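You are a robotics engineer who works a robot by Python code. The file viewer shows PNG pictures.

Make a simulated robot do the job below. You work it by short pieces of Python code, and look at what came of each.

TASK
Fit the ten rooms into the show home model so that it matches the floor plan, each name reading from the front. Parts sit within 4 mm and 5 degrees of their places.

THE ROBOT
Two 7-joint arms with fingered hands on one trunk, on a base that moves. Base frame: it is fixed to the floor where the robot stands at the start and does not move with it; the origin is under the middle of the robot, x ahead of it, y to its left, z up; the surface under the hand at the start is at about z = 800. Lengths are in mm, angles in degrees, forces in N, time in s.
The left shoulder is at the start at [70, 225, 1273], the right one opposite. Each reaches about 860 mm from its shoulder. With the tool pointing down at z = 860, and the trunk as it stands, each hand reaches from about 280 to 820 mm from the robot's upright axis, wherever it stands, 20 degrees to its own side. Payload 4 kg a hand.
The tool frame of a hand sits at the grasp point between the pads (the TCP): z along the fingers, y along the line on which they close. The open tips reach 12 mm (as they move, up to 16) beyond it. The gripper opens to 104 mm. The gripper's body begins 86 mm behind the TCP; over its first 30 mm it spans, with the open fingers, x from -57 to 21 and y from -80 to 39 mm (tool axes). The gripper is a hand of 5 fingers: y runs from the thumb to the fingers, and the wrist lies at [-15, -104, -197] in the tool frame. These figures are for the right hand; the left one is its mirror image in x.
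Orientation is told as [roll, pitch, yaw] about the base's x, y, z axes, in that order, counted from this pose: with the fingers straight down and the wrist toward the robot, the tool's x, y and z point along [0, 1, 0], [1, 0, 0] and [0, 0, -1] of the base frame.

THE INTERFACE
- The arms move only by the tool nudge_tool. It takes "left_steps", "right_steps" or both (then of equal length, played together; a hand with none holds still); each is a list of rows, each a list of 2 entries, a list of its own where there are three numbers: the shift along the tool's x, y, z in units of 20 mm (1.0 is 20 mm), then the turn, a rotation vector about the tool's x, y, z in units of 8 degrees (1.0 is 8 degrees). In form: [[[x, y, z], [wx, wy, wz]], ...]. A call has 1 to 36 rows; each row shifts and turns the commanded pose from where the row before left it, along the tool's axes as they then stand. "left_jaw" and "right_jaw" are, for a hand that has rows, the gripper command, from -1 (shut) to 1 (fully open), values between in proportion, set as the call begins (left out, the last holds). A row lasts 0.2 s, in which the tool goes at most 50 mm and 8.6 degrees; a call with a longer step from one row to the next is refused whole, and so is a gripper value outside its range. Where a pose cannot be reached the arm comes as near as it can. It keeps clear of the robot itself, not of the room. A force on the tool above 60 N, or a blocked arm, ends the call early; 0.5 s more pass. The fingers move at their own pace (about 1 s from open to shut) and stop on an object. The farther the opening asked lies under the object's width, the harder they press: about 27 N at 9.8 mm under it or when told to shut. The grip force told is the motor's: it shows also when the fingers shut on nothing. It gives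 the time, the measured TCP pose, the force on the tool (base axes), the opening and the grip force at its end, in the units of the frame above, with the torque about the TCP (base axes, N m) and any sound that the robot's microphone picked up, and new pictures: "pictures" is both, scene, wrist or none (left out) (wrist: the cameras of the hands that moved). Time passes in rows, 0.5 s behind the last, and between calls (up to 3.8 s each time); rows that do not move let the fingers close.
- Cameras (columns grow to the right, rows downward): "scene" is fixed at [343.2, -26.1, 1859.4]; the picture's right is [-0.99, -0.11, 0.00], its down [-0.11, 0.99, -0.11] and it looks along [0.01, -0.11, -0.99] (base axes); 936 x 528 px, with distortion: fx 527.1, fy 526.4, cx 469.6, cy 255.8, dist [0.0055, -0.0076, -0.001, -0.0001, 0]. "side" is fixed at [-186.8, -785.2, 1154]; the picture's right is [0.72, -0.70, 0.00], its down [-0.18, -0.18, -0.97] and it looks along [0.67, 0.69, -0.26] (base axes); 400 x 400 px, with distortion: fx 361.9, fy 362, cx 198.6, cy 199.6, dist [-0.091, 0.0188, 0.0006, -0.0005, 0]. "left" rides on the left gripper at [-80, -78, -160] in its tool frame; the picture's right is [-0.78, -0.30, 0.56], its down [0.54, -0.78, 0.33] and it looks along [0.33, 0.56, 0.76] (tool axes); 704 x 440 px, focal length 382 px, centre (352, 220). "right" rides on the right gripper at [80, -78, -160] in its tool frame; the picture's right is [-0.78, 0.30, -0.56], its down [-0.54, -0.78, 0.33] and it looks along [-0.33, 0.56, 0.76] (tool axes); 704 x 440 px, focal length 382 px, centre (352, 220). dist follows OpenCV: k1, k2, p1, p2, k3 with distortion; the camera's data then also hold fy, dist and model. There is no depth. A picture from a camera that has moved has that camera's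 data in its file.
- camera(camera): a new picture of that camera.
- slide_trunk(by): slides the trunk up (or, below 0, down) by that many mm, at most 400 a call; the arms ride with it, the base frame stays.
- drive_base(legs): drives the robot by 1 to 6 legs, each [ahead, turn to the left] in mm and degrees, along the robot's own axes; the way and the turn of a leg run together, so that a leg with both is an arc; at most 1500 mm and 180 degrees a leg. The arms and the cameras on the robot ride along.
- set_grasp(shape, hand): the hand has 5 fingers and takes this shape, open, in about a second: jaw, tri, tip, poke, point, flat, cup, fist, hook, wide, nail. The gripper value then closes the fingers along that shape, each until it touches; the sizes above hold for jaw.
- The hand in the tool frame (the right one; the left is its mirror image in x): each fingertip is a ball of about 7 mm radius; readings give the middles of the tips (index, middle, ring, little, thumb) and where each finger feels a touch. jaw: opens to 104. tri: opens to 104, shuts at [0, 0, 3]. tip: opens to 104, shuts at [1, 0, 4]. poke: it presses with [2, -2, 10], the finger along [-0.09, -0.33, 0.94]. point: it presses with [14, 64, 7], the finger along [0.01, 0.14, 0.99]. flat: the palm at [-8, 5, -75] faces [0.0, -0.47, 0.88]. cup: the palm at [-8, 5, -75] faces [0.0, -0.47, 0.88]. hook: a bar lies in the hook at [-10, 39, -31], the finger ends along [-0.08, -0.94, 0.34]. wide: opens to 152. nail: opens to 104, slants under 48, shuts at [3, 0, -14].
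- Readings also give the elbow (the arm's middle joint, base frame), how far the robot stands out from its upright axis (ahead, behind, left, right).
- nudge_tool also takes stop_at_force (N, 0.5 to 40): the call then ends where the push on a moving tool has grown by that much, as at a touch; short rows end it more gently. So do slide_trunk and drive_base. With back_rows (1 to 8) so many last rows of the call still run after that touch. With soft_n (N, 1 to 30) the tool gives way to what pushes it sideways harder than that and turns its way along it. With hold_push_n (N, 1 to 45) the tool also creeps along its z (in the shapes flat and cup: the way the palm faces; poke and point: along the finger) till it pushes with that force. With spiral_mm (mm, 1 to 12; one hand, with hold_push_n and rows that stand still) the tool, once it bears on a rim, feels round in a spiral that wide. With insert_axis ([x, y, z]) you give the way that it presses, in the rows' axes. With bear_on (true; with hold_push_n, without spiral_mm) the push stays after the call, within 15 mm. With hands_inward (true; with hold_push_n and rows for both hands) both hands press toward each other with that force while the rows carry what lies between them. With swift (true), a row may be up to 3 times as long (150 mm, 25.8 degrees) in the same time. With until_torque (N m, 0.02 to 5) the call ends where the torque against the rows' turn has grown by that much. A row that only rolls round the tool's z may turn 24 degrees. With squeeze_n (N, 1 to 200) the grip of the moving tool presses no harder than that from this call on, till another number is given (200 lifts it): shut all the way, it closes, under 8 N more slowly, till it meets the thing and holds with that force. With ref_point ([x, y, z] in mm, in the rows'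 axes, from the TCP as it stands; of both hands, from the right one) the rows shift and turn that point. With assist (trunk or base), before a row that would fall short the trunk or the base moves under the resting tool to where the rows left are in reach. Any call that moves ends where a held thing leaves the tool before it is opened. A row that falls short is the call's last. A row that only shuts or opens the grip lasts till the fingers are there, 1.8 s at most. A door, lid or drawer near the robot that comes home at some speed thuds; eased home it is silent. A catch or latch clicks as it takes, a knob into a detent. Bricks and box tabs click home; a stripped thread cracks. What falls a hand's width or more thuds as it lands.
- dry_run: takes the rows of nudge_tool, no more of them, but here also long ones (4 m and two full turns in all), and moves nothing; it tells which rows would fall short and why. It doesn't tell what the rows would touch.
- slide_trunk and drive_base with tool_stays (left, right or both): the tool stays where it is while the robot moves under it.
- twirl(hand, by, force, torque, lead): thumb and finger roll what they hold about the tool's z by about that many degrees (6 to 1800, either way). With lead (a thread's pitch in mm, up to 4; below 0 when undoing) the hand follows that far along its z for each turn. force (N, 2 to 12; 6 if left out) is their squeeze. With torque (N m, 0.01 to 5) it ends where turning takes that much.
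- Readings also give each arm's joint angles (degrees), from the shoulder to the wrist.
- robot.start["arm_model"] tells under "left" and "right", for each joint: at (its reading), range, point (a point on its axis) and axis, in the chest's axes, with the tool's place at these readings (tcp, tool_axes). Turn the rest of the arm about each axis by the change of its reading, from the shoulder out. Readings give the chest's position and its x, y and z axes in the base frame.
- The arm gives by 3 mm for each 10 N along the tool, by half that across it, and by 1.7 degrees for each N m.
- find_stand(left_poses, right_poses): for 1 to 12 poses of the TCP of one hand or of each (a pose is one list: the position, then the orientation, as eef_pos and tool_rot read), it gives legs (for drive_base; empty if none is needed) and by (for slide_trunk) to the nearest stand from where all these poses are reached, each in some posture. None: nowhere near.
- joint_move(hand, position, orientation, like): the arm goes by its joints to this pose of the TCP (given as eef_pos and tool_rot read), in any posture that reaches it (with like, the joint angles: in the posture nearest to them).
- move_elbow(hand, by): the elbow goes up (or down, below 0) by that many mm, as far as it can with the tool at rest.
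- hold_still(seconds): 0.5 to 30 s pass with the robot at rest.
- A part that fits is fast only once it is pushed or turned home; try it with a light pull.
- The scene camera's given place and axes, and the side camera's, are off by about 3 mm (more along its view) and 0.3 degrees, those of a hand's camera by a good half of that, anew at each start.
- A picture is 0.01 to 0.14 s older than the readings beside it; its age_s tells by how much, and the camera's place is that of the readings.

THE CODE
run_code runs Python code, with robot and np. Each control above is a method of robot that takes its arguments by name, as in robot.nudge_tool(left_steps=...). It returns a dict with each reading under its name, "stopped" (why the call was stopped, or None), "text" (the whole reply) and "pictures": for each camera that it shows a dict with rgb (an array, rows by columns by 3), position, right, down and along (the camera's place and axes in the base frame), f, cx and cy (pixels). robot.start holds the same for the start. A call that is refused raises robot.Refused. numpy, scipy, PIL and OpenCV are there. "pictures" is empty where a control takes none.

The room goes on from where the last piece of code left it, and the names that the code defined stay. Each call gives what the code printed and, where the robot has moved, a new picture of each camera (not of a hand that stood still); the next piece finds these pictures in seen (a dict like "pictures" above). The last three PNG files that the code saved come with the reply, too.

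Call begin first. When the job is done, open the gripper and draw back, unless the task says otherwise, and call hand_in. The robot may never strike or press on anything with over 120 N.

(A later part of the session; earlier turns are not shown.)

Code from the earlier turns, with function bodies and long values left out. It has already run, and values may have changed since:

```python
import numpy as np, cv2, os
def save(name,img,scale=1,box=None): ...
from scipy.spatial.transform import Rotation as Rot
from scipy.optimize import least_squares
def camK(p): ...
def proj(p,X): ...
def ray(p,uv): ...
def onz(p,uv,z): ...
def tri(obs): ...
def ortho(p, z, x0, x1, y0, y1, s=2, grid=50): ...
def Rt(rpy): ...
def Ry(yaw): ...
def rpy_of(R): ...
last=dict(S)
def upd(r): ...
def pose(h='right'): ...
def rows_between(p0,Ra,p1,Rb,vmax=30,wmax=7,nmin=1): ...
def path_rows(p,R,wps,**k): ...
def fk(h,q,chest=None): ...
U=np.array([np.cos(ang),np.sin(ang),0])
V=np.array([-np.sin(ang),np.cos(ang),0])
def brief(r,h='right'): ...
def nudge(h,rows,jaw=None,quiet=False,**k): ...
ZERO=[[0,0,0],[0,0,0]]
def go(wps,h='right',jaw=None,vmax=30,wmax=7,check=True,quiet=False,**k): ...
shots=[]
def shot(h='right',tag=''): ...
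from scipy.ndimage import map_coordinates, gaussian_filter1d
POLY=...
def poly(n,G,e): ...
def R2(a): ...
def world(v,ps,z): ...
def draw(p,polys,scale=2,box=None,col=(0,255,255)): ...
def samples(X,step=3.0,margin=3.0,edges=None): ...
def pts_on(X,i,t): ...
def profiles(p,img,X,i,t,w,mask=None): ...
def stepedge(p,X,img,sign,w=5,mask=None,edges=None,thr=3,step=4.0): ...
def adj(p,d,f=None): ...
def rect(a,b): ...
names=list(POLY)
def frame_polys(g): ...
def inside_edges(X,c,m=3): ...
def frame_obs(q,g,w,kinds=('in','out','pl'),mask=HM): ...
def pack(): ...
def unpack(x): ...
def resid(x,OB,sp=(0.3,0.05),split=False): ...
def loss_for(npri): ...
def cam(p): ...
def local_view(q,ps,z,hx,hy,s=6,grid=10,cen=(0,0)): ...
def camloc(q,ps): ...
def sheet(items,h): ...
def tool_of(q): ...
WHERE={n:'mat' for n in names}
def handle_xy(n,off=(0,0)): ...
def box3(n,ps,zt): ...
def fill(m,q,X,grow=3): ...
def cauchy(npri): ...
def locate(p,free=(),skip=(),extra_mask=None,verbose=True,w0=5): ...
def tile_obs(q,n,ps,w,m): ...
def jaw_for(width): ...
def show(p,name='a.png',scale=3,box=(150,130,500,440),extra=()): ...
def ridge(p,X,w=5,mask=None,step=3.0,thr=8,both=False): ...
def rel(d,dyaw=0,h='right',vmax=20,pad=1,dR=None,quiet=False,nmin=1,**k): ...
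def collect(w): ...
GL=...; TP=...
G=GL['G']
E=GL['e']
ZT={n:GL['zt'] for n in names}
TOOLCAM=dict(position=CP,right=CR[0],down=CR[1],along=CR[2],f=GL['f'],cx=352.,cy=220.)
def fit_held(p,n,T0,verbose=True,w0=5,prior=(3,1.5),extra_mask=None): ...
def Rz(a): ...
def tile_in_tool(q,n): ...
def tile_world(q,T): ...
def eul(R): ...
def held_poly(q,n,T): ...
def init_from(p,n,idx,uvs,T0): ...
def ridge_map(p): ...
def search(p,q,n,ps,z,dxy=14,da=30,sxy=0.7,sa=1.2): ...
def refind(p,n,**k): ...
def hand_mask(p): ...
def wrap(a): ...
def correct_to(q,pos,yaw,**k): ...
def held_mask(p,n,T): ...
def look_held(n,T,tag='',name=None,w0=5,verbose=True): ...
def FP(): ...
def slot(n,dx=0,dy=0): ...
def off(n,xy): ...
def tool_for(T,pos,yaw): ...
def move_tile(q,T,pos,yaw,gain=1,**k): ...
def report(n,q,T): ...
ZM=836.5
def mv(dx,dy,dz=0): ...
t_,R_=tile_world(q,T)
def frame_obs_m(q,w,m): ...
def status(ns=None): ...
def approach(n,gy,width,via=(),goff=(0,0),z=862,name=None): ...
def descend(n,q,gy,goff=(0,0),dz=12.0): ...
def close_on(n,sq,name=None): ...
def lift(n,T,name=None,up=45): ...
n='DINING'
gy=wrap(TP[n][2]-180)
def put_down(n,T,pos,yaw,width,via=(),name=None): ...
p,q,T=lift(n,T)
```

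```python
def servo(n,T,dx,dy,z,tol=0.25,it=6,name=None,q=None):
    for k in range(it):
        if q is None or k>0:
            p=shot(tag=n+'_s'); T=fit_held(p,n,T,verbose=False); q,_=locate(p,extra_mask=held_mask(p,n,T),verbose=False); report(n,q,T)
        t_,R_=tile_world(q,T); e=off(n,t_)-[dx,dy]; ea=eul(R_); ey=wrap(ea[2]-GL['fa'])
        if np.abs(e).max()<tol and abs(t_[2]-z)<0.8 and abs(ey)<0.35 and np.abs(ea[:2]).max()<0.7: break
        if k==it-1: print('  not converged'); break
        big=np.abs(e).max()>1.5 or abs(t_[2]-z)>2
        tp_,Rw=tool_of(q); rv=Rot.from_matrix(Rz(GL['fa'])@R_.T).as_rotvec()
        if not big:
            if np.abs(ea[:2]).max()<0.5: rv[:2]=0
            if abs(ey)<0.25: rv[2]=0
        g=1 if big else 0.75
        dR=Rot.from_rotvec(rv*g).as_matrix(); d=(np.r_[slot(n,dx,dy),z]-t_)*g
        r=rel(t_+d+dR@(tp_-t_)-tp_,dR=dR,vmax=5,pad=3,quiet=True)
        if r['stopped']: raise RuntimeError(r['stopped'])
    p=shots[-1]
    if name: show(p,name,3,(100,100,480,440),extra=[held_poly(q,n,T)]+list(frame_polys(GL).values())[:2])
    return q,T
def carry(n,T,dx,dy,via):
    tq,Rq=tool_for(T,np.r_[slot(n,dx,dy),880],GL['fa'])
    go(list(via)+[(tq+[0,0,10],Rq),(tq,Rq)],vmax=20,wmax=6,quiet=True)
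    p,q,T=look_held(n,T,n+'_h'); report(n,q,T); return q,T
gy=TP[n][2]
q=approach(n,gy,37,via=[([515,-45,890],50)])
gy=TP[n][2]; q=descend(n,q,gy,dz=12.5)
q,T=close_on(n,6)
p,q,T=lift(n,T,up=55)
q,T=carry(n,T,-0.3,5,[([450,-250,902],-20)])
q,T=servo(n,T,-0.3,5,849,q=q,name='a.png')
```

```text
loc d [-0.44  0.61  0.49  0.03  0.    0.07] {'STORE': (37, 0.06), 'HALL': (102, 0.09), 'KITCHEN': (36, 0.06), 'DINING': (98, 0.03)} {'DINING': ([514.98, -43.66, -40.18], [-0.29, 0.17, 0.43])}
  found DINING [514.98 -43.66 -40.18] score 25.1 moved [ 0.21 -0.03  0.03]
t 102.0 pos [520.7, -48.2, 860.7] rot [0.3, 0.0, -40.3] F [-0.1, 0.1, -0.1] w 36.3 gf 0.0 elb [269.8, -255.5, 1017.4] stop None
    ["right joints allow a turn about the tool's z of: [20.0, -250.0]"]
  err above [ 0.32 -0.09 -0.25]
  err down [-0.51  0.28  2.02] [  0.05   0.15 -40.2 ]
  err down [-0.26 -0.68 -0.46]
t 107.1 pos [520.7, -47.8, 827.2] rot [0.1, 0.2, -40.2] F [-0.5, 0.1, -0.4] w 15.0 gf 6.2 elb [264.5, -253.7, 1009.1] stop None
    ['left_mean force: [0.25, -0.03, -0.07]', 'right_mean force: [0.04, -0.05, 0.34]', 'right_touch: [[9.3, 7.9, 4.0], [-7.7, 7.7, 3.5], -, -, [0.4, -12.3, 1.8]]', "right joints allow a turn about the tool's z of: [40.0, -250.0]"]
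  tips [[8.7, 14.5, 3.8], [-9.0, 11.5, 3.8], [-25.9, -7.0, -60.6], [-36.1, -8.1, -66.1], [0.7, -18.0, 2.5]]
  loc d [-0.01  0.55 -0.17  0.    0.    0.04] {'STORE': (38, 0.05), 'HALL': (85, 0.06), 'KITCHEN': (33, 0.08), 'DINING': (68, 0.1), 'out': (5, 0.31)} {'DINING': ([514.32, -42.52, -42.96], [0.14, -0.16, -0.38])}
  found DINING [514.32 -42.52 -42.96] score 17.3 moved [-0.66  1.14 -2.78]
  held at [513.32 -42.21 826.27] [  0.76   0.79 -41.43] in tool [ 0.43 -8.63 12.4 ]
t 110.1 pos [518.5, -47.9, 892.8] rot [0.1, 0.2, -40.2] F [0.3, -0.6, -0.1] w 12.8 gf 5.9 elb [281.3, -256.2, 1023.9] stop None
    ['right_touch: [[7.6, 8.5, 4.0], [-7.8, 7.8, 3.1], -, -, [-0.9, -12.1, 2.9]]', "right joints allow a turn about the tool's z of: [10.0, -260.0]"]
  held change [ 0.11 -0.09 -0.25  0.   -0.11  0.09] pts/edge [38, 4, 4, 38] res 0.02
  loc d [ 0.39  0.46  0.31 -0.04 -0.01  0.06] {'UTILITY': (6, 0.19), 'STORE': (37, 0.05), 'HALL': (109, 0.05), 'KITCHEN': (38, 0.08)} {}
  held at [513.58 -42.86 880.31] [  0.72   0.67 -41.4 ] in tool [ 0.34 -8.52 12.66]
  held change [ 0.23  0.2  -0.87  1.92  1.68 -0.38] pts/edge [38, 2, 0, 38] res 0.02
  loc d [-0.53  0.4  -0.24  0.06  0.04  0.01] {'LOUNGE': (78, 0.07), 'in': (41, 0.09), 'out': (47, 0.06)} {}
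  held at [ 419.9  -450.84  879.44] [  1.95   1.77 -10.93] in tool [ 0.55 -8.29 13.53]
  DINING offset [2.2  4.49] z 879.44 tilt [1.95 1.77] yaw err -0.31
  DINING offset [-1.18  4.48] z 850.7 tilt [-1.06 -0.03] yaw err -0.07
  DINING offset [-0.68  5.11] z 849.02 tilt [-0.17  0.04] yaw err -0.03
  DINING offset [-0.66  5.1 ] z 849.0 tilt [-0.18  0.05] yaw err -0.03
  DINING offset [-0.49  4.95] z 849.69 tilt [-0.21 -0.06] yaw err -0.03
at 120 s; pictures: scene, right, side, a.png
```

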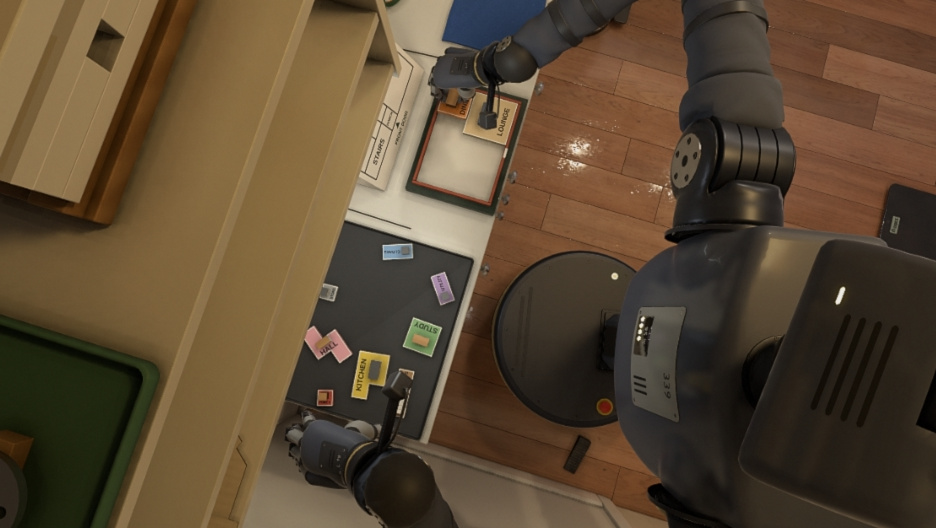

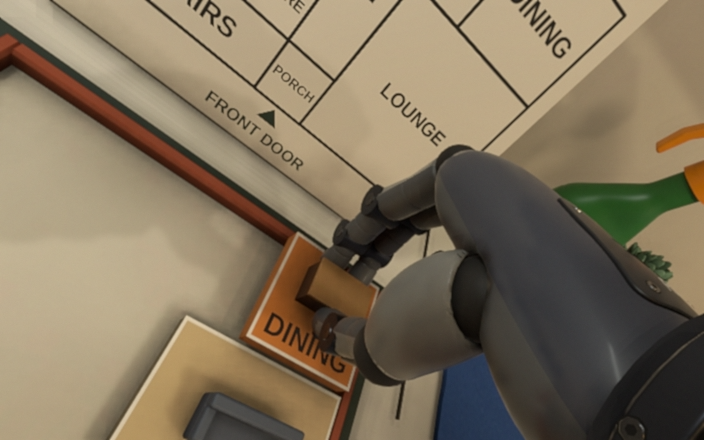

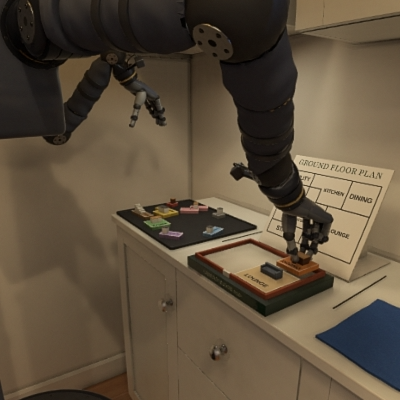

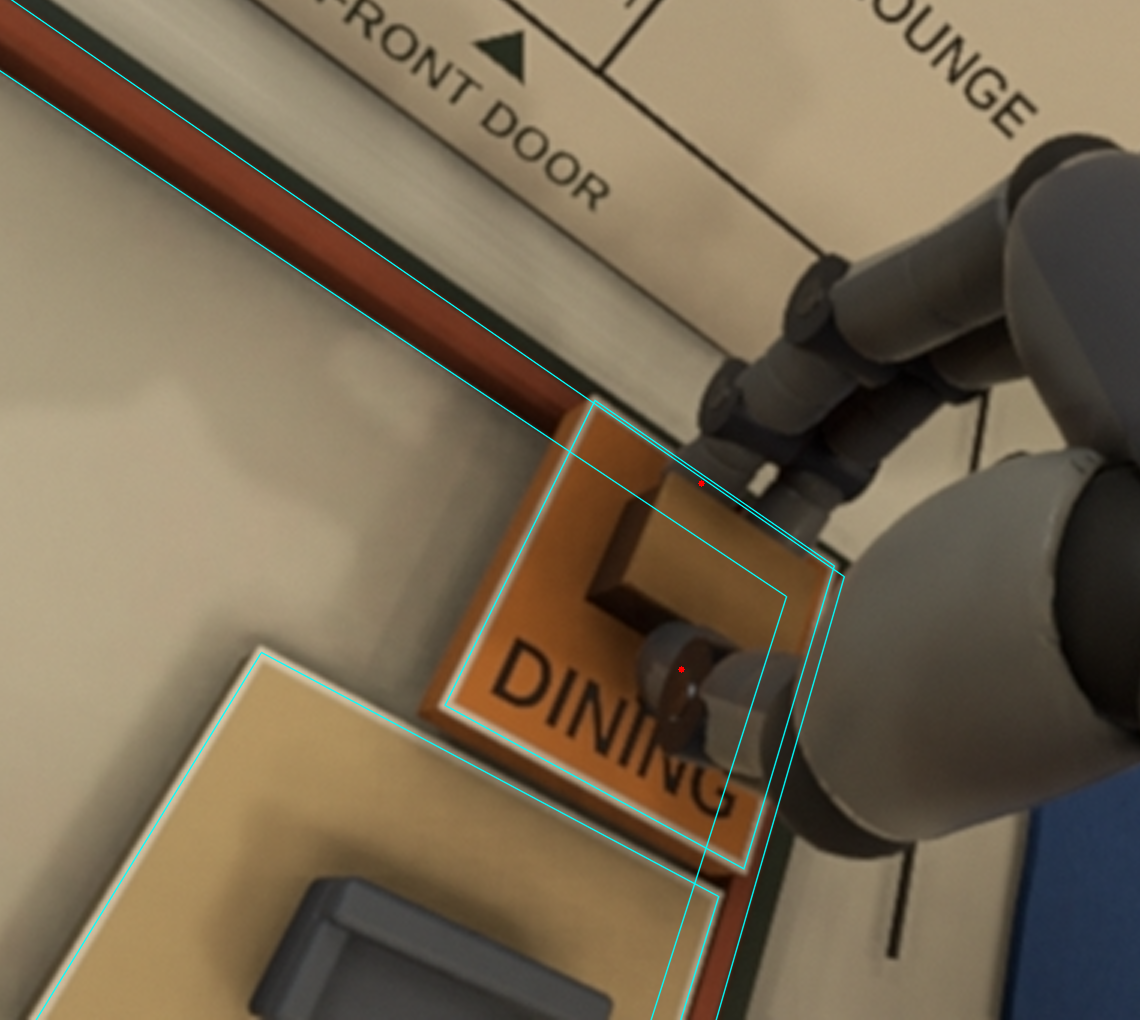

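```python
def ridge_c(q,X,w,hard,soft,step):
    i,t,mm,nr=ridge(q,X,w,hard,step,thr=6)
    if len(i)==0: return i,t,mm,nr
    im=q['rgb'].astype(float); u=mm+nr*4
    col=np.stack([map_coordinates(im[...,k],[u[:,1],u[:,0]],order=1,mode='nearest') for k in range(3)],1); ch=col/(col.sum(1,keepdims=True)+1)
    free=soft[np.clip(mm[:,1].astype(int),0,439),np.clip(mm[:,0].astype(int),0,703)]==0
    if free.sum()<4: return i[free],t[free],mm[free],nr[free]
    c0=np.median(ch[free],0); b0=np.median(col[free].sum(1))
    ok=free|((np.linalg.norm(ch-c0,axis=1)<0.05)&(col.sum(1)>0.45*b0)&(col.sum(1)<1.5*b0))
    return i[ok],t[ok],mm[ok],nr[ok]
def fit_held(p,n,T0,verbose=True,w0=5,prior=(3,1.5),extra_mask=None):
    t0,Ra=T0; x=np.zeros(6); q=dict(TOOLCAM,rgb=p['rgb'])
    v=np.c_[poly(n,G,E),np.zeros(len(POLY[n]))]
    def TT(x): return t0+Ra@x[:3],Ra@Rot.from_rotvec(np.radians(x[3:])).as_matrix()
    soft=hand_mask(p)
    for k,(w,fs) in enumerate(((w0,1.5),(3,0.6),(2.,0.3))):
        t_,R_=TT(x); m=np.zeros_like(soft); fill(m,q,box3(n,[0,0,0],0)@R_.T+t_,1)
        i,t,mm,nr=ridge_c(q,v@R_.T+t_,w,m,soft,1.0)
        def res(x):
            t_,R_=TT(x); return np.r_[((proj(q,pts_on(v@R_.T+t_,i,t))-mm)*nr).sum(1),x/np.r_[3,3,prior[0],prior[1],prior[1],3]*0.4]
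        s=least_squares(res,x,loss=cauchy(6),f_scale=fs); x=s.x
    r=np.abs(res(x)[:-6]); p['fitq']=np.bincount(i[r<0.4],minlength=len(v)).tolist()
    if verbose: print('  held change',x.round(2),'good pts/edge',p['fitq'],'res',np.median(r).round(2))
    return TT(x)
p=shots[-1]
for k in range(2):
    T=fit_held(p,n,T); report(n,q,T)
```

```text
held change [-0.01  0.01  0.    0.06  0.04  0.01] good pts/edge [58, 14, 16, 58] res 0.01
  DINING offset [-0.5   4.96] z 849.69 tilt [-0.15 -0.02] yaw err -0.02
  held change [-0.  0.  0.  0.  0.  0.] good pts/edge [58, 14, 16, 58] res 0.01
  DINING offset [-0.5   4.96] z 849.69 tilt [-0.15 -0.02] yaw err -0.02
at 120 s; pictures: none, as the robot has not moved
```

```python
def lower(n,T,q,z,f=2.0,name=None,d=(0,0),vmax=0.8):
    t_,R_=tile_world(q,T)
    r=rel(mv(d[0],d[1],z-t_[2]),vmax=vmax,pad=2,stop_at_force=f,quiet=True)
    p=shot(tag=n+'_lo'); T=fit_held(p,n,T,verbose=False); q,_=locate(p,extra_mask=held_mask(p,n,T),verbose=False); report(n,q,T); print('    F',r.get('right_mean force',r['right_ft_force']),p['fitq'])
    if name: show(p,name,3,(100,100,480,440),extra=[held_poly(q,n,T)]+list(frame_polys(GL).values())[:2])
    return q,T
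q,T=lower(n,T,q,844.5,d=(0.2,0),name='a.png')
```

```text
DINING offset [0.22 5.06] z 844.48 tilt [-0.15  0.07] yaw err -0.03
    F [-0.45, 0.16, -0.03] [58, 14, 16, 58]
at 122 s; pictures: scene, right, side, a.png
```

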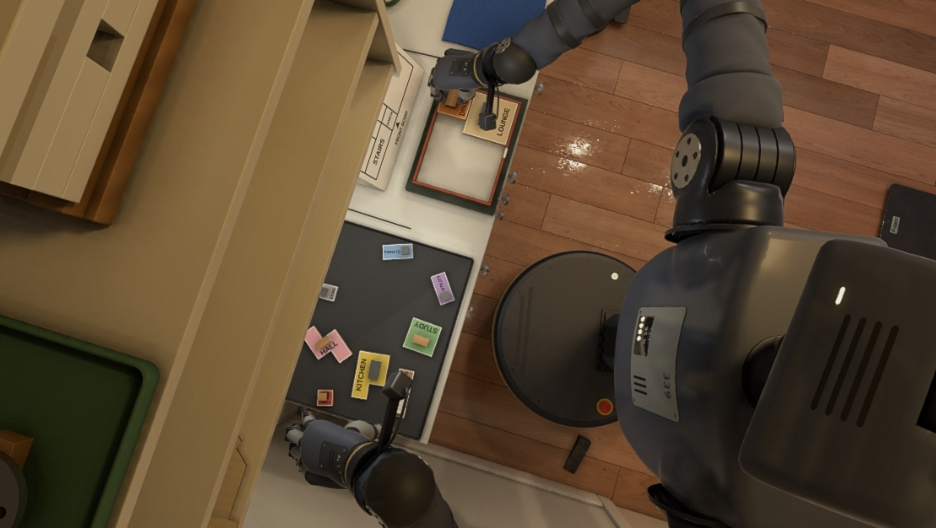

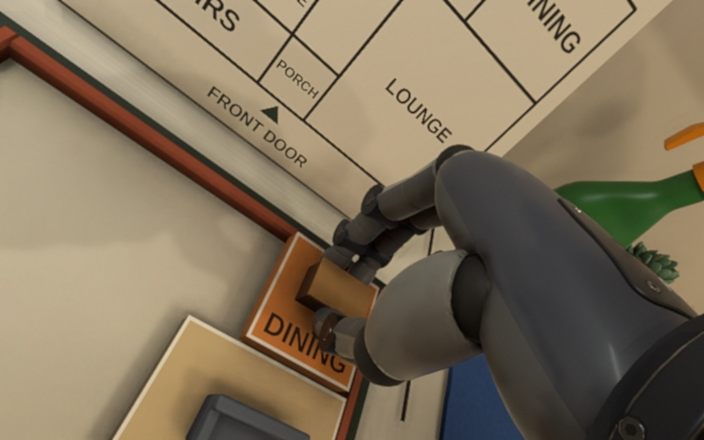

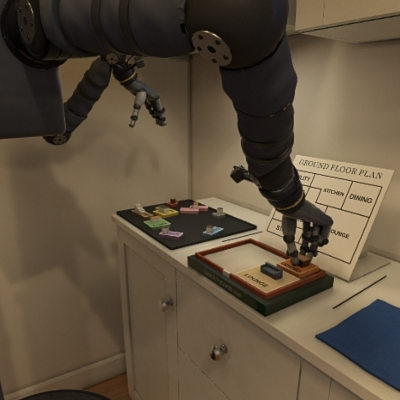

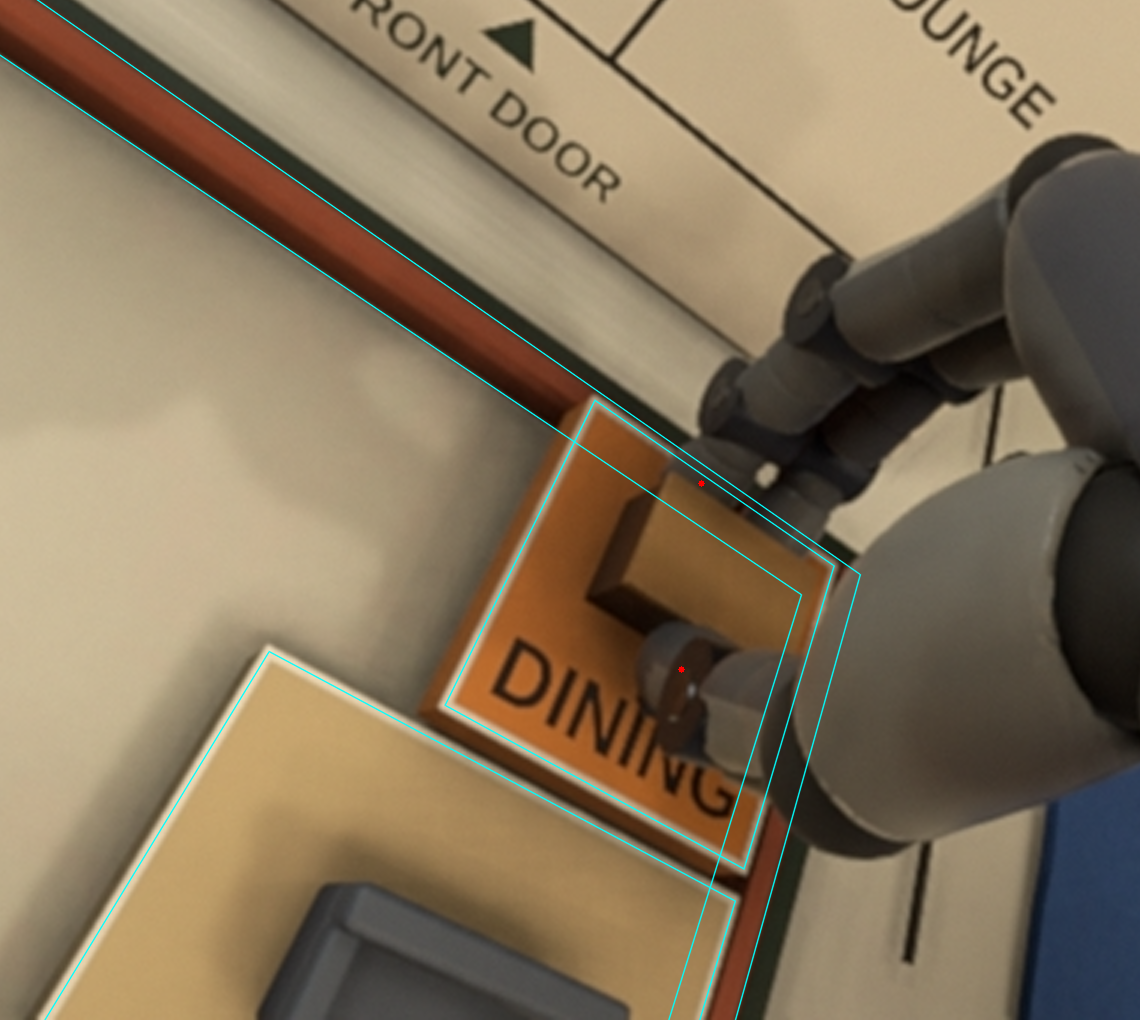

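```python
def slide_to(n,T,q,dx,dy,z=None,f=2.5,name=None):
    t_,R_=tile_world(q,T); e=np.array([dx,dy])-off(n,t_)
    return lower(n,T,q,t_[2] if z is None else z,f,name,d=e,vmax=0.7)
def release(n,T,q,width,back=(0,0),name=None,view=(0,0,35)):
    t_,R_=tile_world(q,T)
    if np.any(back): rel(mv(*back),pad=1,quiet=True)
    nudge('right',[ZERO]*3,jaw=jaw_for(width),quiet=True)
    TP[n]=[t_[0],t_[1],eul(R_)[2]]; ZT[n]=ZM; WHERE[n]='model'
    r=rel([0,0,14],vmax=3,quiet=True,pad=0); rel([0,0,12],vmax=6,quiet=True,pad=0); rel(mv(*view),vmax=15,quiet=True,pad=2)
    p=shot(tag=n+'_r'); q=refind(p,n,dxy=2.1,da=3.6,sa=0.6); status()
    if name: show(p,name,2,(0,0,560,440),extra=list(frame_polys(GL).values())[:2])
    return q
q,T=lower(n,T,q,836.8,d=(-0.2,0))
q,T=slide_to(n,T,q,0.3,-0.3,836.7)
q,T=slide_to(n,T,q,0.9,-1.2,836.4)
```

```text
DINING offset [0.5  4.88] z 836.75 tilt [-0.14  0.22] yaw err -0.05
    F [-0.1, 0.02, -0.23] [58, 14, 16, 58]
  DINING offset [ 0.56 -0.35] z 837.12 tilt [-0.14  0.31] yaw err -0.04
    F [0.24, -0.19, -0.17] [58, 13, 16, 58]
  DINING offset [ 0.04 -0.45] z 836.74 tilt [0.04 0.14] yaw err -0.04
    F [0.09, 0.1, 0.08] [58, 11, 16, 58]
at 128 s; pictures: scene, right, side
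```

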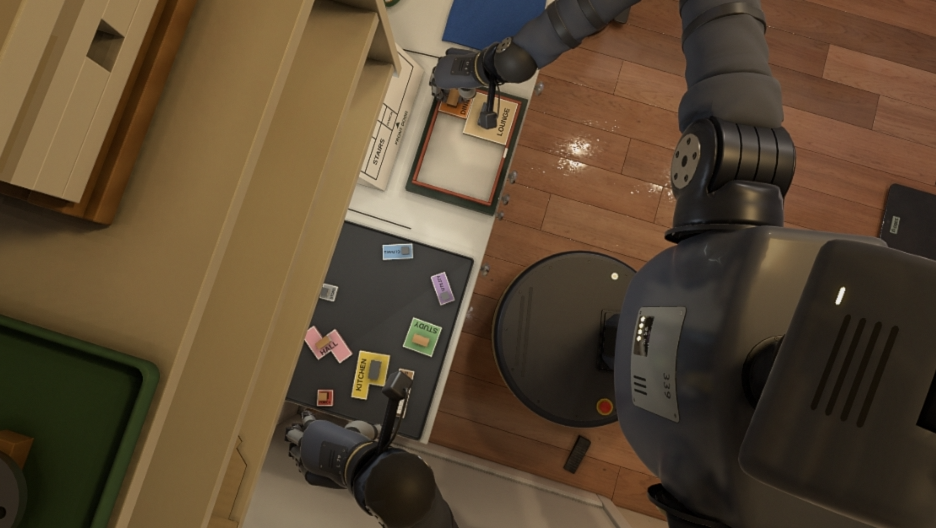

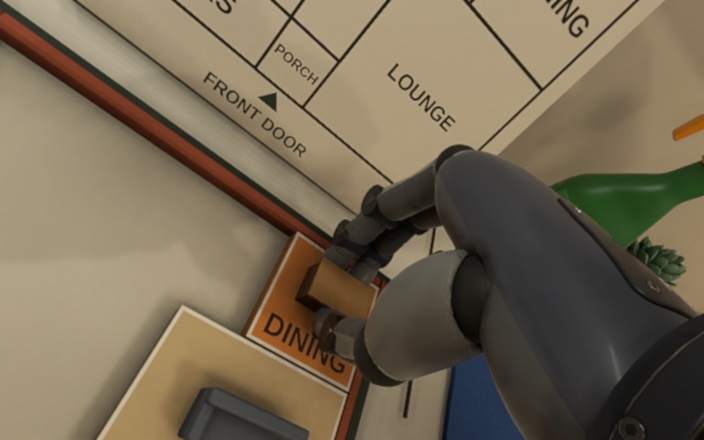

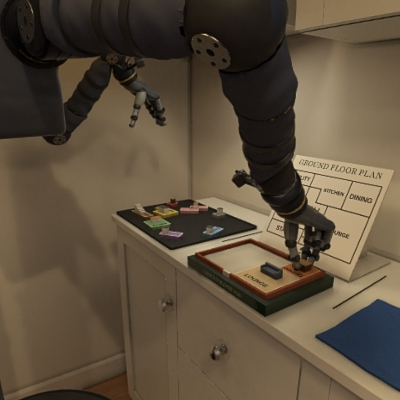

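```python
q,T=lower(n,T,q,836.5,2.5,d=(1.2,-1.2),vmax=0.5)
```

```text
t 129.3 pos [426.4, -456.9, 848.4] rot [-1.9, -2.2, -9.0] F [0.0, 0.4, 0.8] w 14.8 gf 6.4 elb [87.3, -552.2, 1229.2] stop stopped in row 4 (right hand): the force on the tool changed by as much as was asked; the commanded pose now lies on the row's line, as far along as the tool got
    ['right_touch: [[7.8, 8.0, 3.4], [-8.2, 6.9, 4.2], -, -, [-0.4, -13.4, 2.6]]', "right joints allow a turn about the tool's z of: [140.0, -10.0]", "stopped in row 4 (right hand): the force on the tool changed by as much as was asked; the commanded pose now lies on the row's line, as far along as the tool got"]
  DINING offset [ 0.55 -0.52] z 836.74 tilt [0.87 0.17] yaw err -0.07
    F [0.0, 0.4, 0.8] [58, 10, 17, 58]
at 129 s; pictures: scene, side
```

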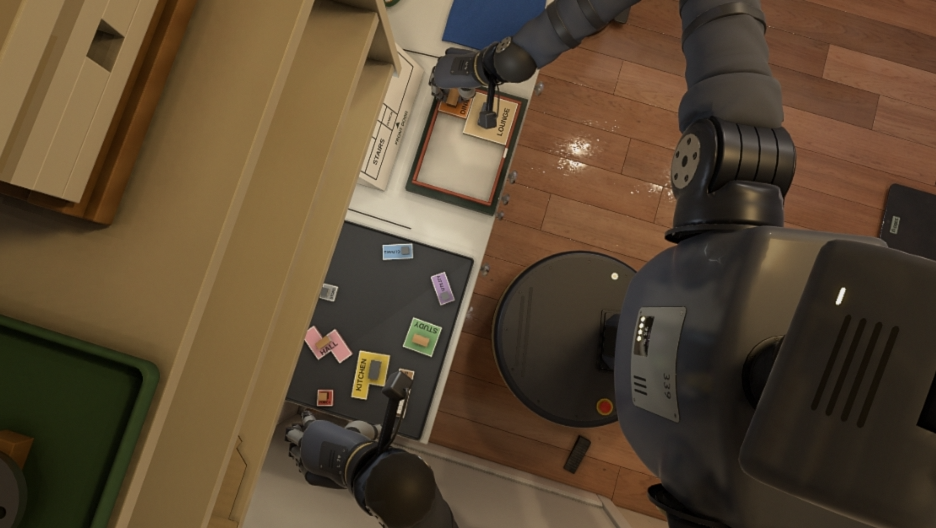

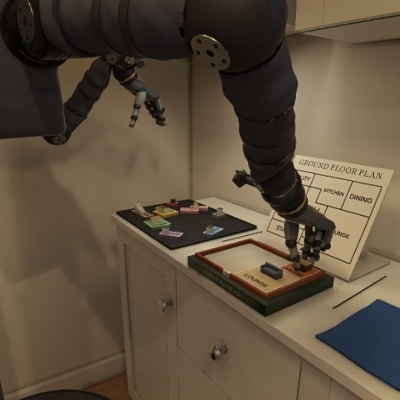

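```python
q=release(n,T,q,30,back=(-0.3,0.3),name='a.png',view=(-20,20,35))
qa=np.array(last['left_joint angles'])
def armpts(h,qq):
    t,Rw,J=fk(h,qq); s=1 if h=='right' else -1
    loc=np.array([[0,0,10],[0,74,5],[0,-68,5],[-58*s,60,0],[80*s,-78,-160],[-58*s,40,-90],[24*s,40,-90]])
    return dict(el=J[3],wr=J[5],hand=loc@Rw.T+t,t=t,R=Rw)
def scan(h,qa,qb,N=6):
    for s in np.linspace(0,1,N):
        a=armpts(h,qa+(qb-qa)*s); H=a['hand']
        print(round(s,2),'el',a['el'].round(),'v',round(a['el']@V),'wr',a['wr'].round(),'v',round(a['wr']@V),'tcp',a['t'].round(),'hand v',round((H@V).min()),round((H@V).max()),'umax',round((H@U).max()),'z',round(H[:,2].min()),round(H[:,2].max()))
for qb in ([15,12,-5,110,10,-100,20],[-15,10,0,100,0,-60,0]):
    print(qb); scan('left',qa,np.array(qb,float))
```

```text
loc d [-0.27 -0.33  0.15  0.01 -0.02  0.02] {'DINING': (68, 0.03), 'LOUNGE': (93, 0.06), 'in': (47, 0.05), 'out': (80, 0.06)} {'DINING': ([417.31, -455.28, -10.59], [-0.05, 0.18, 0.1])}
  found DINING [ 417.31 -455.28  -10.59] score 24.8 moved [-0.05  0.18  0.1 ]
   DINING offset [ 0.47 -0.35] yaw err 0.03
   LOUNGE offset [-0.71 -0.39] yaw err -0.08
[15, 12, -5, 110, 10, -100, 20]
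0.0 el [ 295.  358. 1074.] v 404 wr [ 395.  159. 1290.] v 225 tcp [ 500.  144. 1093.] hand v 136 296 umax 540 z 1083 1253
0.2 el [ 277.  345. 1048.] v 388 wr [ 412.  172. 1268.] v 241 tcp [ 512.  151. 1069.] hand v 152 307 umax 550 z 1059 1234
0.4 el [ 255.  332. 1024.] v 371 wr [ 426.  189. 1240.] v 260 tcp [ 519.  165. 1038.] hand v 171 325 umax 555 z 1028 1208
0.6 el [ 230.  319. 1003.] v 354 wr [ 436.  207. 1206.] v 280 tcp [ 521.  183. 1001.] hand v 192 347 umax 552 z 988 1175
0.8 el [203. 306. 984.] v 336 wr [ 441.  228. 1167.] v 301 tcp [515. 206. 957.] hand v 214 370 umax 541 z 940 1134
1.0 el [172. 292. 969.] v 318 wr [ 438.  249. 1123.] v 321 tcp [499. 232. 908.] hand v 236 395 umax 517 z 886 1086
[-15, 10, 0, 100, 0, -60, 0]
0.0 el [ 295.  358. 1074.] v 404 wr [ 395.  159. 1290.] v 225 tcp [ 500.  144. 1093.] hand v 136 296 umax 540 z 1083 1253
0.2 el [ 253.  343. 1027.] v 382 wr [ 419.  177. 1230.] v 247 tcp [ 519.  146. 1032.] hand v 154 303 umax 559 z 1022 1198
0.4 el [200. 328. 990.] v 358 wr [ 428.  199. 1156.] v 270 tcp [524. 165. 957.] hand v 177 324 umax 560 z 947 1126
0.6 el [139. 313. 965.] v 333 wr [ 415.  224. 1074.] v 293 tcp [506. 199. 871.] hand v 201 352 umax 536 z 861 1039
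0.8 el [ 72. 298. 953.] v 306 wr [377. 250. 989.] v 312 tcp [457. 244. 780.] hand v 224 387 umax 479 z 766 944
1.0 el [  5. 283. 957.] v 279 wr [311. 277. 909.] v 327 tcp [373. 295. 695.] hand v 243 422 umax 386 z 675 852
at 135 s; pictures: scene, right, side, a.png
```

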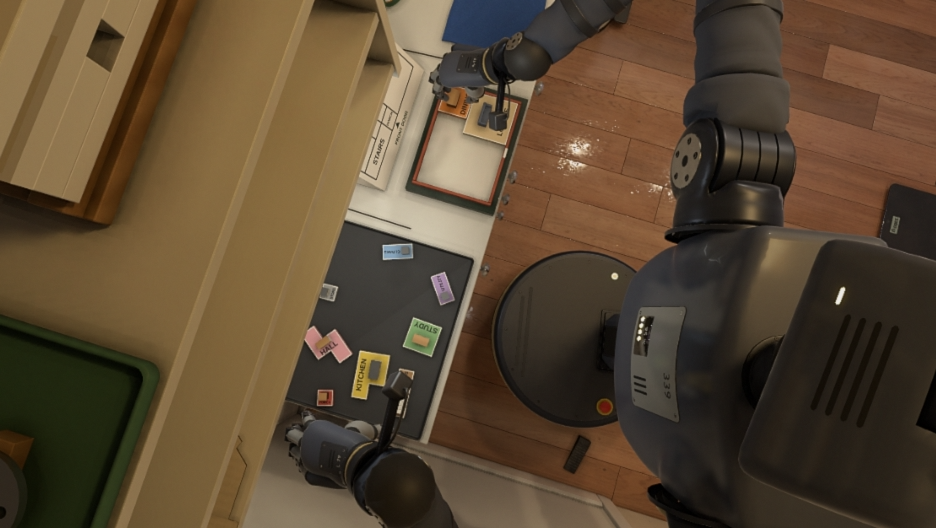

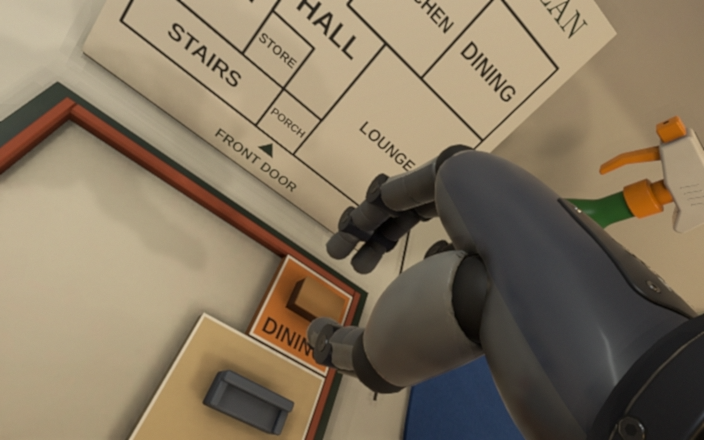

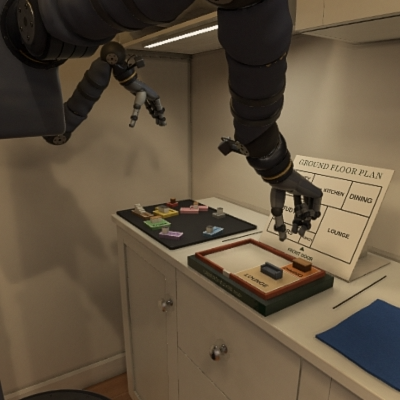

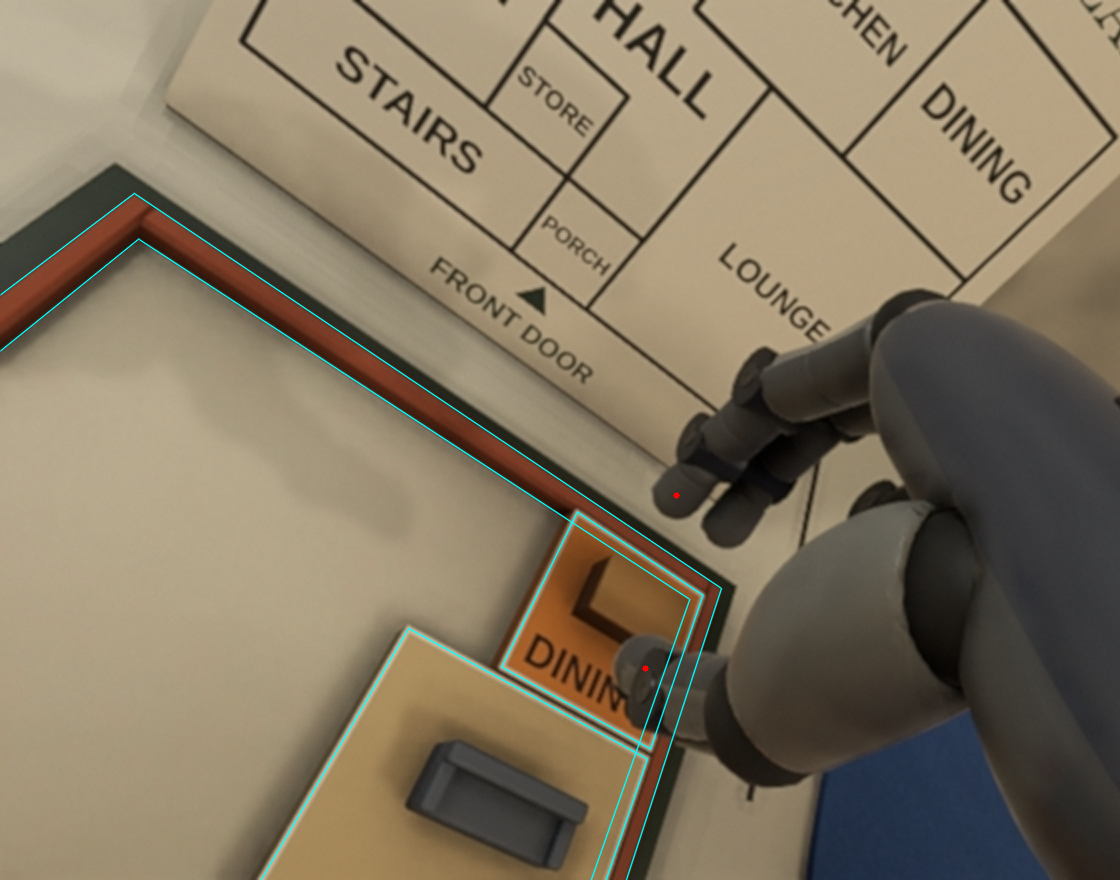

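```python
qB=np.array([15,12,8,132,10,-105,20.]); qC=np.array([-28,10,10,128,0,-95,10.]); qD=np.array([-25,10,8,65,0,-40,0.])
for a,b in ((qa,qB),(qB,qC),(qC,qD)): scan('left',a,b,5); print()
print('counter corners u,v',np.array([400,225,0])@U,np.array([400,225,0])@V)
```

```text
0.0 el [ 295.  358. 1074.] v 404 wr [ 395.  159. 1290.] v 225 tcp [ 500.  144. 1093.] hand v 136 296 umax 540 z 1083 1253
0.25 el [ 272.  343. 1043.] v 385 wr [ 391.  186. 1283.] v 251 tcp [ 506.  157. 1093.] hand v 161 314 umax 543 z 1083 1255
0.5 el [ 243.  328. 1014.] v 365 wr [ 384.  219. 1268.] v 282 tcp [ 508.  186. 1084.] hand v 194 348 umax 540 z 1074 1247
0.75 el [210. 312. 989.] v 344 wr [ 373.  254. 1247.] v 315 tcp [ 503.  229. 1066.] hand v 232 392 umax 525 z 1055 1230
1.0 el [172. 297. 970.] v 322 wr [ 354.  290. 1221.] v 347 tcp [ 484.  282. 1039.] hand v 272 441 umax 493 z 1028 1202

0.0 el [172. 297. 970.] v 322 wr [ 354.  290. 1221.] v 347 tcp [ 484.  282. 1039.] hand v 272 441 umax 493 z 1028 1202
0.25 el [113. 294. 955.] v 309 wr [ 342.  292. 1165.] v 347 tcp [441. 294. 964.] hand v 273 445 umax 448 z 954 1133
0.5 el [ 52. 291. 952.] v 296 wr [ 319.  295. 1111.] v 346 tcp [383. 306. 897.] hand v 272 447 umax 387 z 878 1067
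0.75 el [ -8. 289. 961.] v 283 wr [ 286.  297. 1062.] v 342 tcp [313. 318. 841.] hand v 269 447 umax 328 z 812 1007
1.0 el [-65. 286. 980.] v 270 wr [ 242.  300. 1021.] v 337 tcp [232. 330. 799.] hand v 264 445 umax 257 z 761 956

0.0 el [-65. 286. 980.] v 270 wr [ 242.  300. 1021.] v 337 tcp [232. 330. 799.] hand v 264 445 umax 257 z 761 956
0.25 el [-62. 286. 978.] v 271 wr [245. 317. 939.] v 354 tcp [229. 347. 718.] hand v 279 460 umax 253 z 678 875
0.5 el [-58. 286. 977.] v 271 wr [227. 331. 861.] v 365 tcp [205. 362. 640.] hand v 288 468 umax 228 z 598 796
0.75 el [-54. 286. 975.] v 272 wr [190. 342. 790.] v 369 tcp [162. 373. 570.] hand v 290 470 umax 185 z 526 725
1.0 el [-50. 285. 973.] v 272 wr [135. 349. 732.] v 367 tcp [102. 380. 513.] hand v 286 465 umax 126 z 467 667

counter corners u,v 354.8522612298239 291.04101549451894
at 135 s; pictures: none, as the robot has not moved
```

```python
for qq in (qB,(qB+qC)/2,qC,(qC+qD)/2):
    t,Rw,J=fk('left',qq)
    r=upd(robot.joint_move(hand='left',position=t.tolist(),orientation=rpy_of(Rw).tolist(),like=qq.tolist())); brief(r,'left'); print(r['left_joint angles'],r['chest position'])
    if r['stopped'] or np.abs(np.array(r['left_joint angles'])-qq).max()>15: break
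```

```text
t 136.4 pos [501.1, 186.2, 1066.6] rot [-5.0, -0.7, 6.9] F [0.0, -0.1, -0.1] w 103.6 gf 0.1 elb [249.1, 394.6, 1058.5] stop stopped (left hand): the arm was blocked; the commanded pose is now the measured one
    ['the left forearm leant on something, up to 32 N', 'stops so far: 1', 'stopped (left hand): the arm was blocked; the commanded pose is now the measured one']
[36.0, 32.7, -26.3, 127.0, 29.1, -107.0, 49.0] [1.4, -2.3, 1276.2]
at 136 s; pictures: scene, left, side
```

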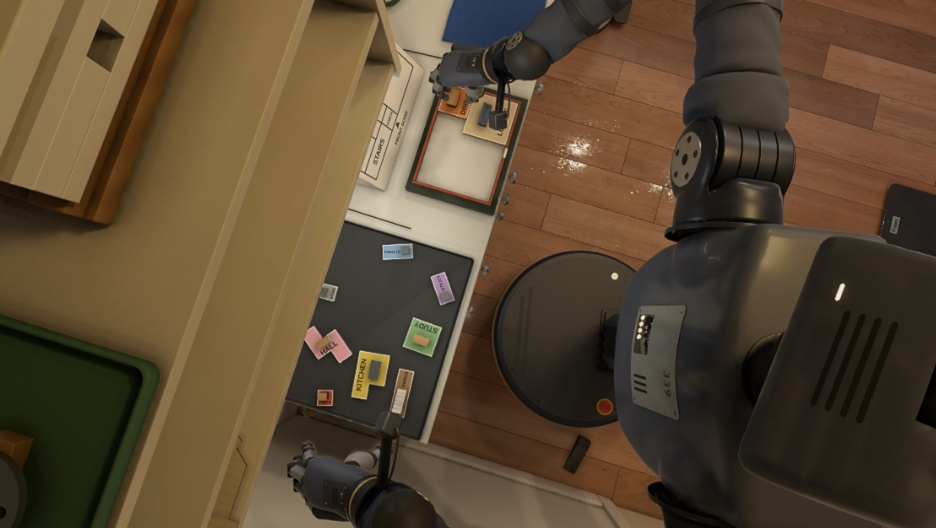

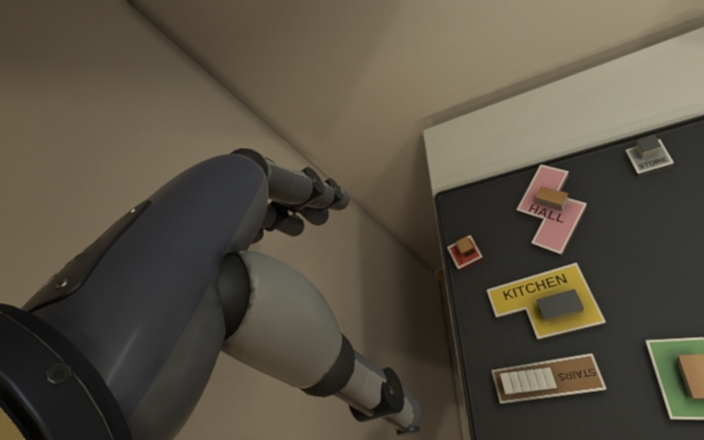

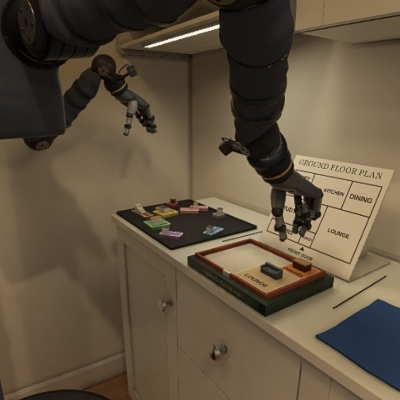

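```python
print(r['text'])
pl=seen['left']; ps_=seen['side']
def plane(p,a,b):
    c,v=ray(p,[a,b]); nn=np.cross(v[0],v[1]); nn/=np.linalg.norm(nn); return nn,nn@c
n1,d1=plane(pl,(100,0),(440,271)); n2,d2=plane(ps_,(191,80),(191,195))
for z in (800,1100):
    X=np.linalg.solve(np.array([n1,n2,[0,0,1]]),[d1,d2,z]); print('room corner',X,X@U,X@V)
X=onz(seen['scene'],[(430,444),(600,495)],0); print(X,X@V)
X=onz(ps_,[(90,389),(123,372)],0); print(X,X@V)
save('a.png',seen['scene']['rgb'],4,(380,400,680,528))
```

```text
t: 136.4
left_eef_pos: [501.1, 186.2, 1066.6]
left_tool_rot: [-5.0, -0.7, 6.9]
left_ft_force: [0.0, -0.1, -0.1]
left_moment: [0.01, 0.0, -0.04]
left_grip_width: 103.6
left_grasp_force: 0.1
left_shape: jaw
left_fingertips: [[-6.5, 58.2, 3.5], [11.0, 59.7, 4.4], [28.9, 59.7, 0.0], [43.2, 56.6, -18.5], [-0.3, -58.7, 1.8]]
left_joint angles: [36.0, 32.7, -26.3, 127.0, 29.1, -107.0, 49.0]
left_elbow: [249.1, 394.6, 1058.5]
right_eef_pos: [411.1, -433.5, 908.9]
right_tool_rot: [-1.8, -2.2, -9.0]
right_ft_force: [0.5, -0.2, 0.3]
right_moment: [-0.02, -0.01, -0.01]
right_grip_width: 30.1
right_grasp_force: 0.0
right_shape: tri
right_fingertips: [[8.1, 21.9, 3.9], [-8.3, 21.8, 4.0], [-24.9, -7.0, -55.5], [-36.0, -8.4, -61.3], [-0.3, -23.3, 3.3]]
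right_joint angles: [6.7, 93.8, -45.5, 121.5, 21.1, -37.4, 80.0]
right_elbow: [83.1, -554.1, 1284.9]
the left forearm leant on something, up to 32 N
trunk travel left (down, up): [-771.0, 169.0]
robot x, y, heading: [2.0, 3.0, -0.1]
stands out: [576.0, 270.0, 469.0, 625.0]
chest position: [1.4, -2.3, 1276.2]
chest axes: [[1.0, 0.0001, -0.0002], [-0.0001, 1.0, 0.0019], [0.0002, -0.0019, 1.0]]
stops so far: 1
stopped (left hand): the arm was blocked; the commanded pose is now the measured one
room corner [873.10794798 357.99553863 800.        ] 797.6782034937884 504.17038605661753
room corner [ 897.56865109  382.16764731 1100.        ] 817.5698509319458 532.2228226175821
[[ 430.96552842  420.61770477    0.        ]
 [-158.84307287  524.90571535    0.        ]] [489.06395536 489.34840794]
[[336.07807449 414.33490669   0.        ]
 [496.45127979 407.54063773   0.        ]] [466.39957364 487.55703974]
at 136 s; pictures: a.png
```

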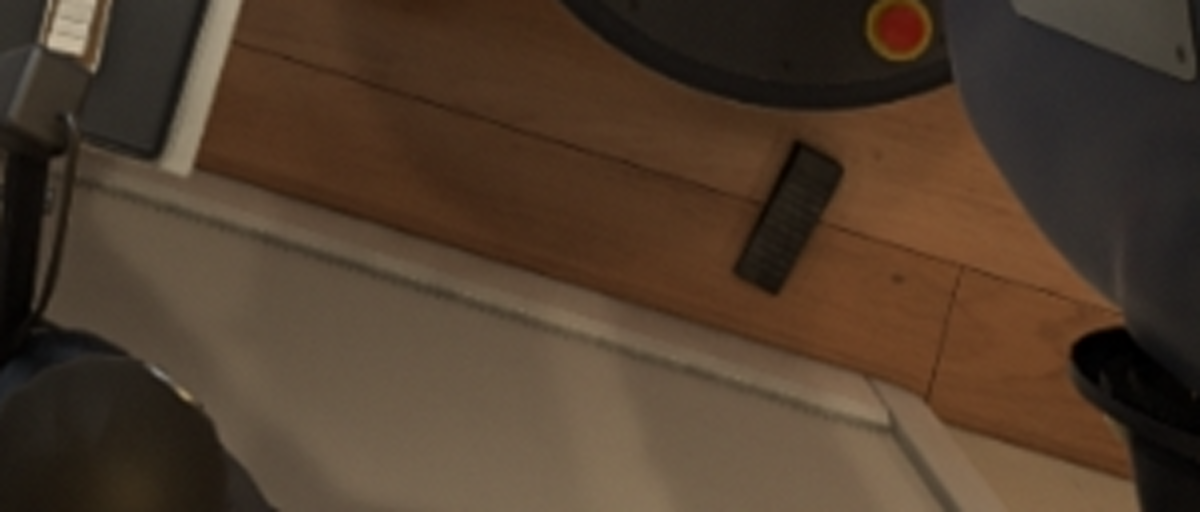

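```python
r=upd(robot.move_elbow(hand='left',by=-25)); brief(r,'left'); print(r['left_joint angles'],r['chest position'],r['chest axes'],r['stands out'],np.array(r['left_elbow'])@V)
```

```text
t 137.3 pos [501.3, 187.2, 1068.0] rot [-5.0, -0.7, 6.9] F [-0.2, -0.5, -0.1] w 103.6 gf 0.1 elb [248.9, 361.3, 1031.1] stop None
    ['the left forearm leant on something, up to 9 N', 'stops so far: 1']
[32.5, 25.2, -20.1, 127.0, 22.8, -110.8, 41.0] [-0.8, -0.2, 1275.5] [[1.0, 0.0002, -0.0001], [-0.0002, 1.0, -0.0003], [0.0001, 0.0003, 1.0]] [576.0, 270.0, 431.0, 622.0] 399.03207258460975
at 137 s; pictures: scene, side
```

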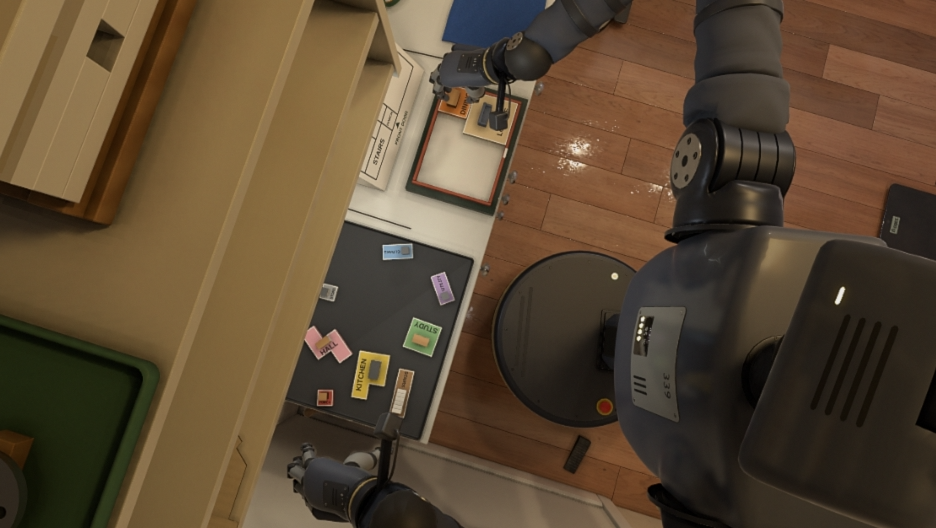

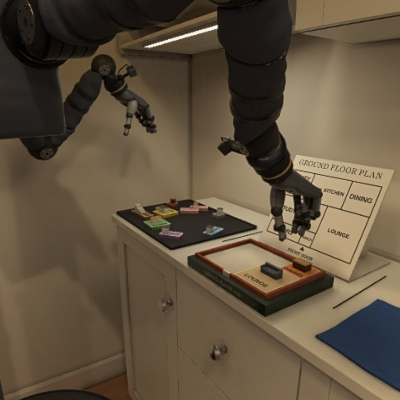

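```python
def lstat(r): 
    e=np.array(r['left_elbow']); print('L tcp',r['left_eef_pos'],r['left_tool_rot'],'el',e,'v',round(e@V),'q',r['left_joint angles'],'out',r['stands out'][2],r['stopped'],[l for l in r['text'].split('\n') if 'leant' in l or 'short' in l])
r=upd(robot.move_elbow(hand='left',by=-40)); lstat(r)
r=rel([-5,0,-15],h='left',quiet=True); lstat(r)
```

```text
L tcp [501.5, 187.1, 1068.0] [-5.0, -0.7, 6.9] el [ 245.2  304.2 1003.2] v 342 q [29.1, 14.4, -12.5, 127.0, 12.8, -114.4, 28.7] out 366.0 None []
L tcp [495.4, 187.0, 1051.9] [-5.0, -0.7, 6.9] el [228.3 304.1 995.5] v 339 q [26.1, 14.9, -12.7, 127.8, 12.2, -112.2, 28.9] out 369.0 None []
at 139 s; pictures: scene, left, side
```

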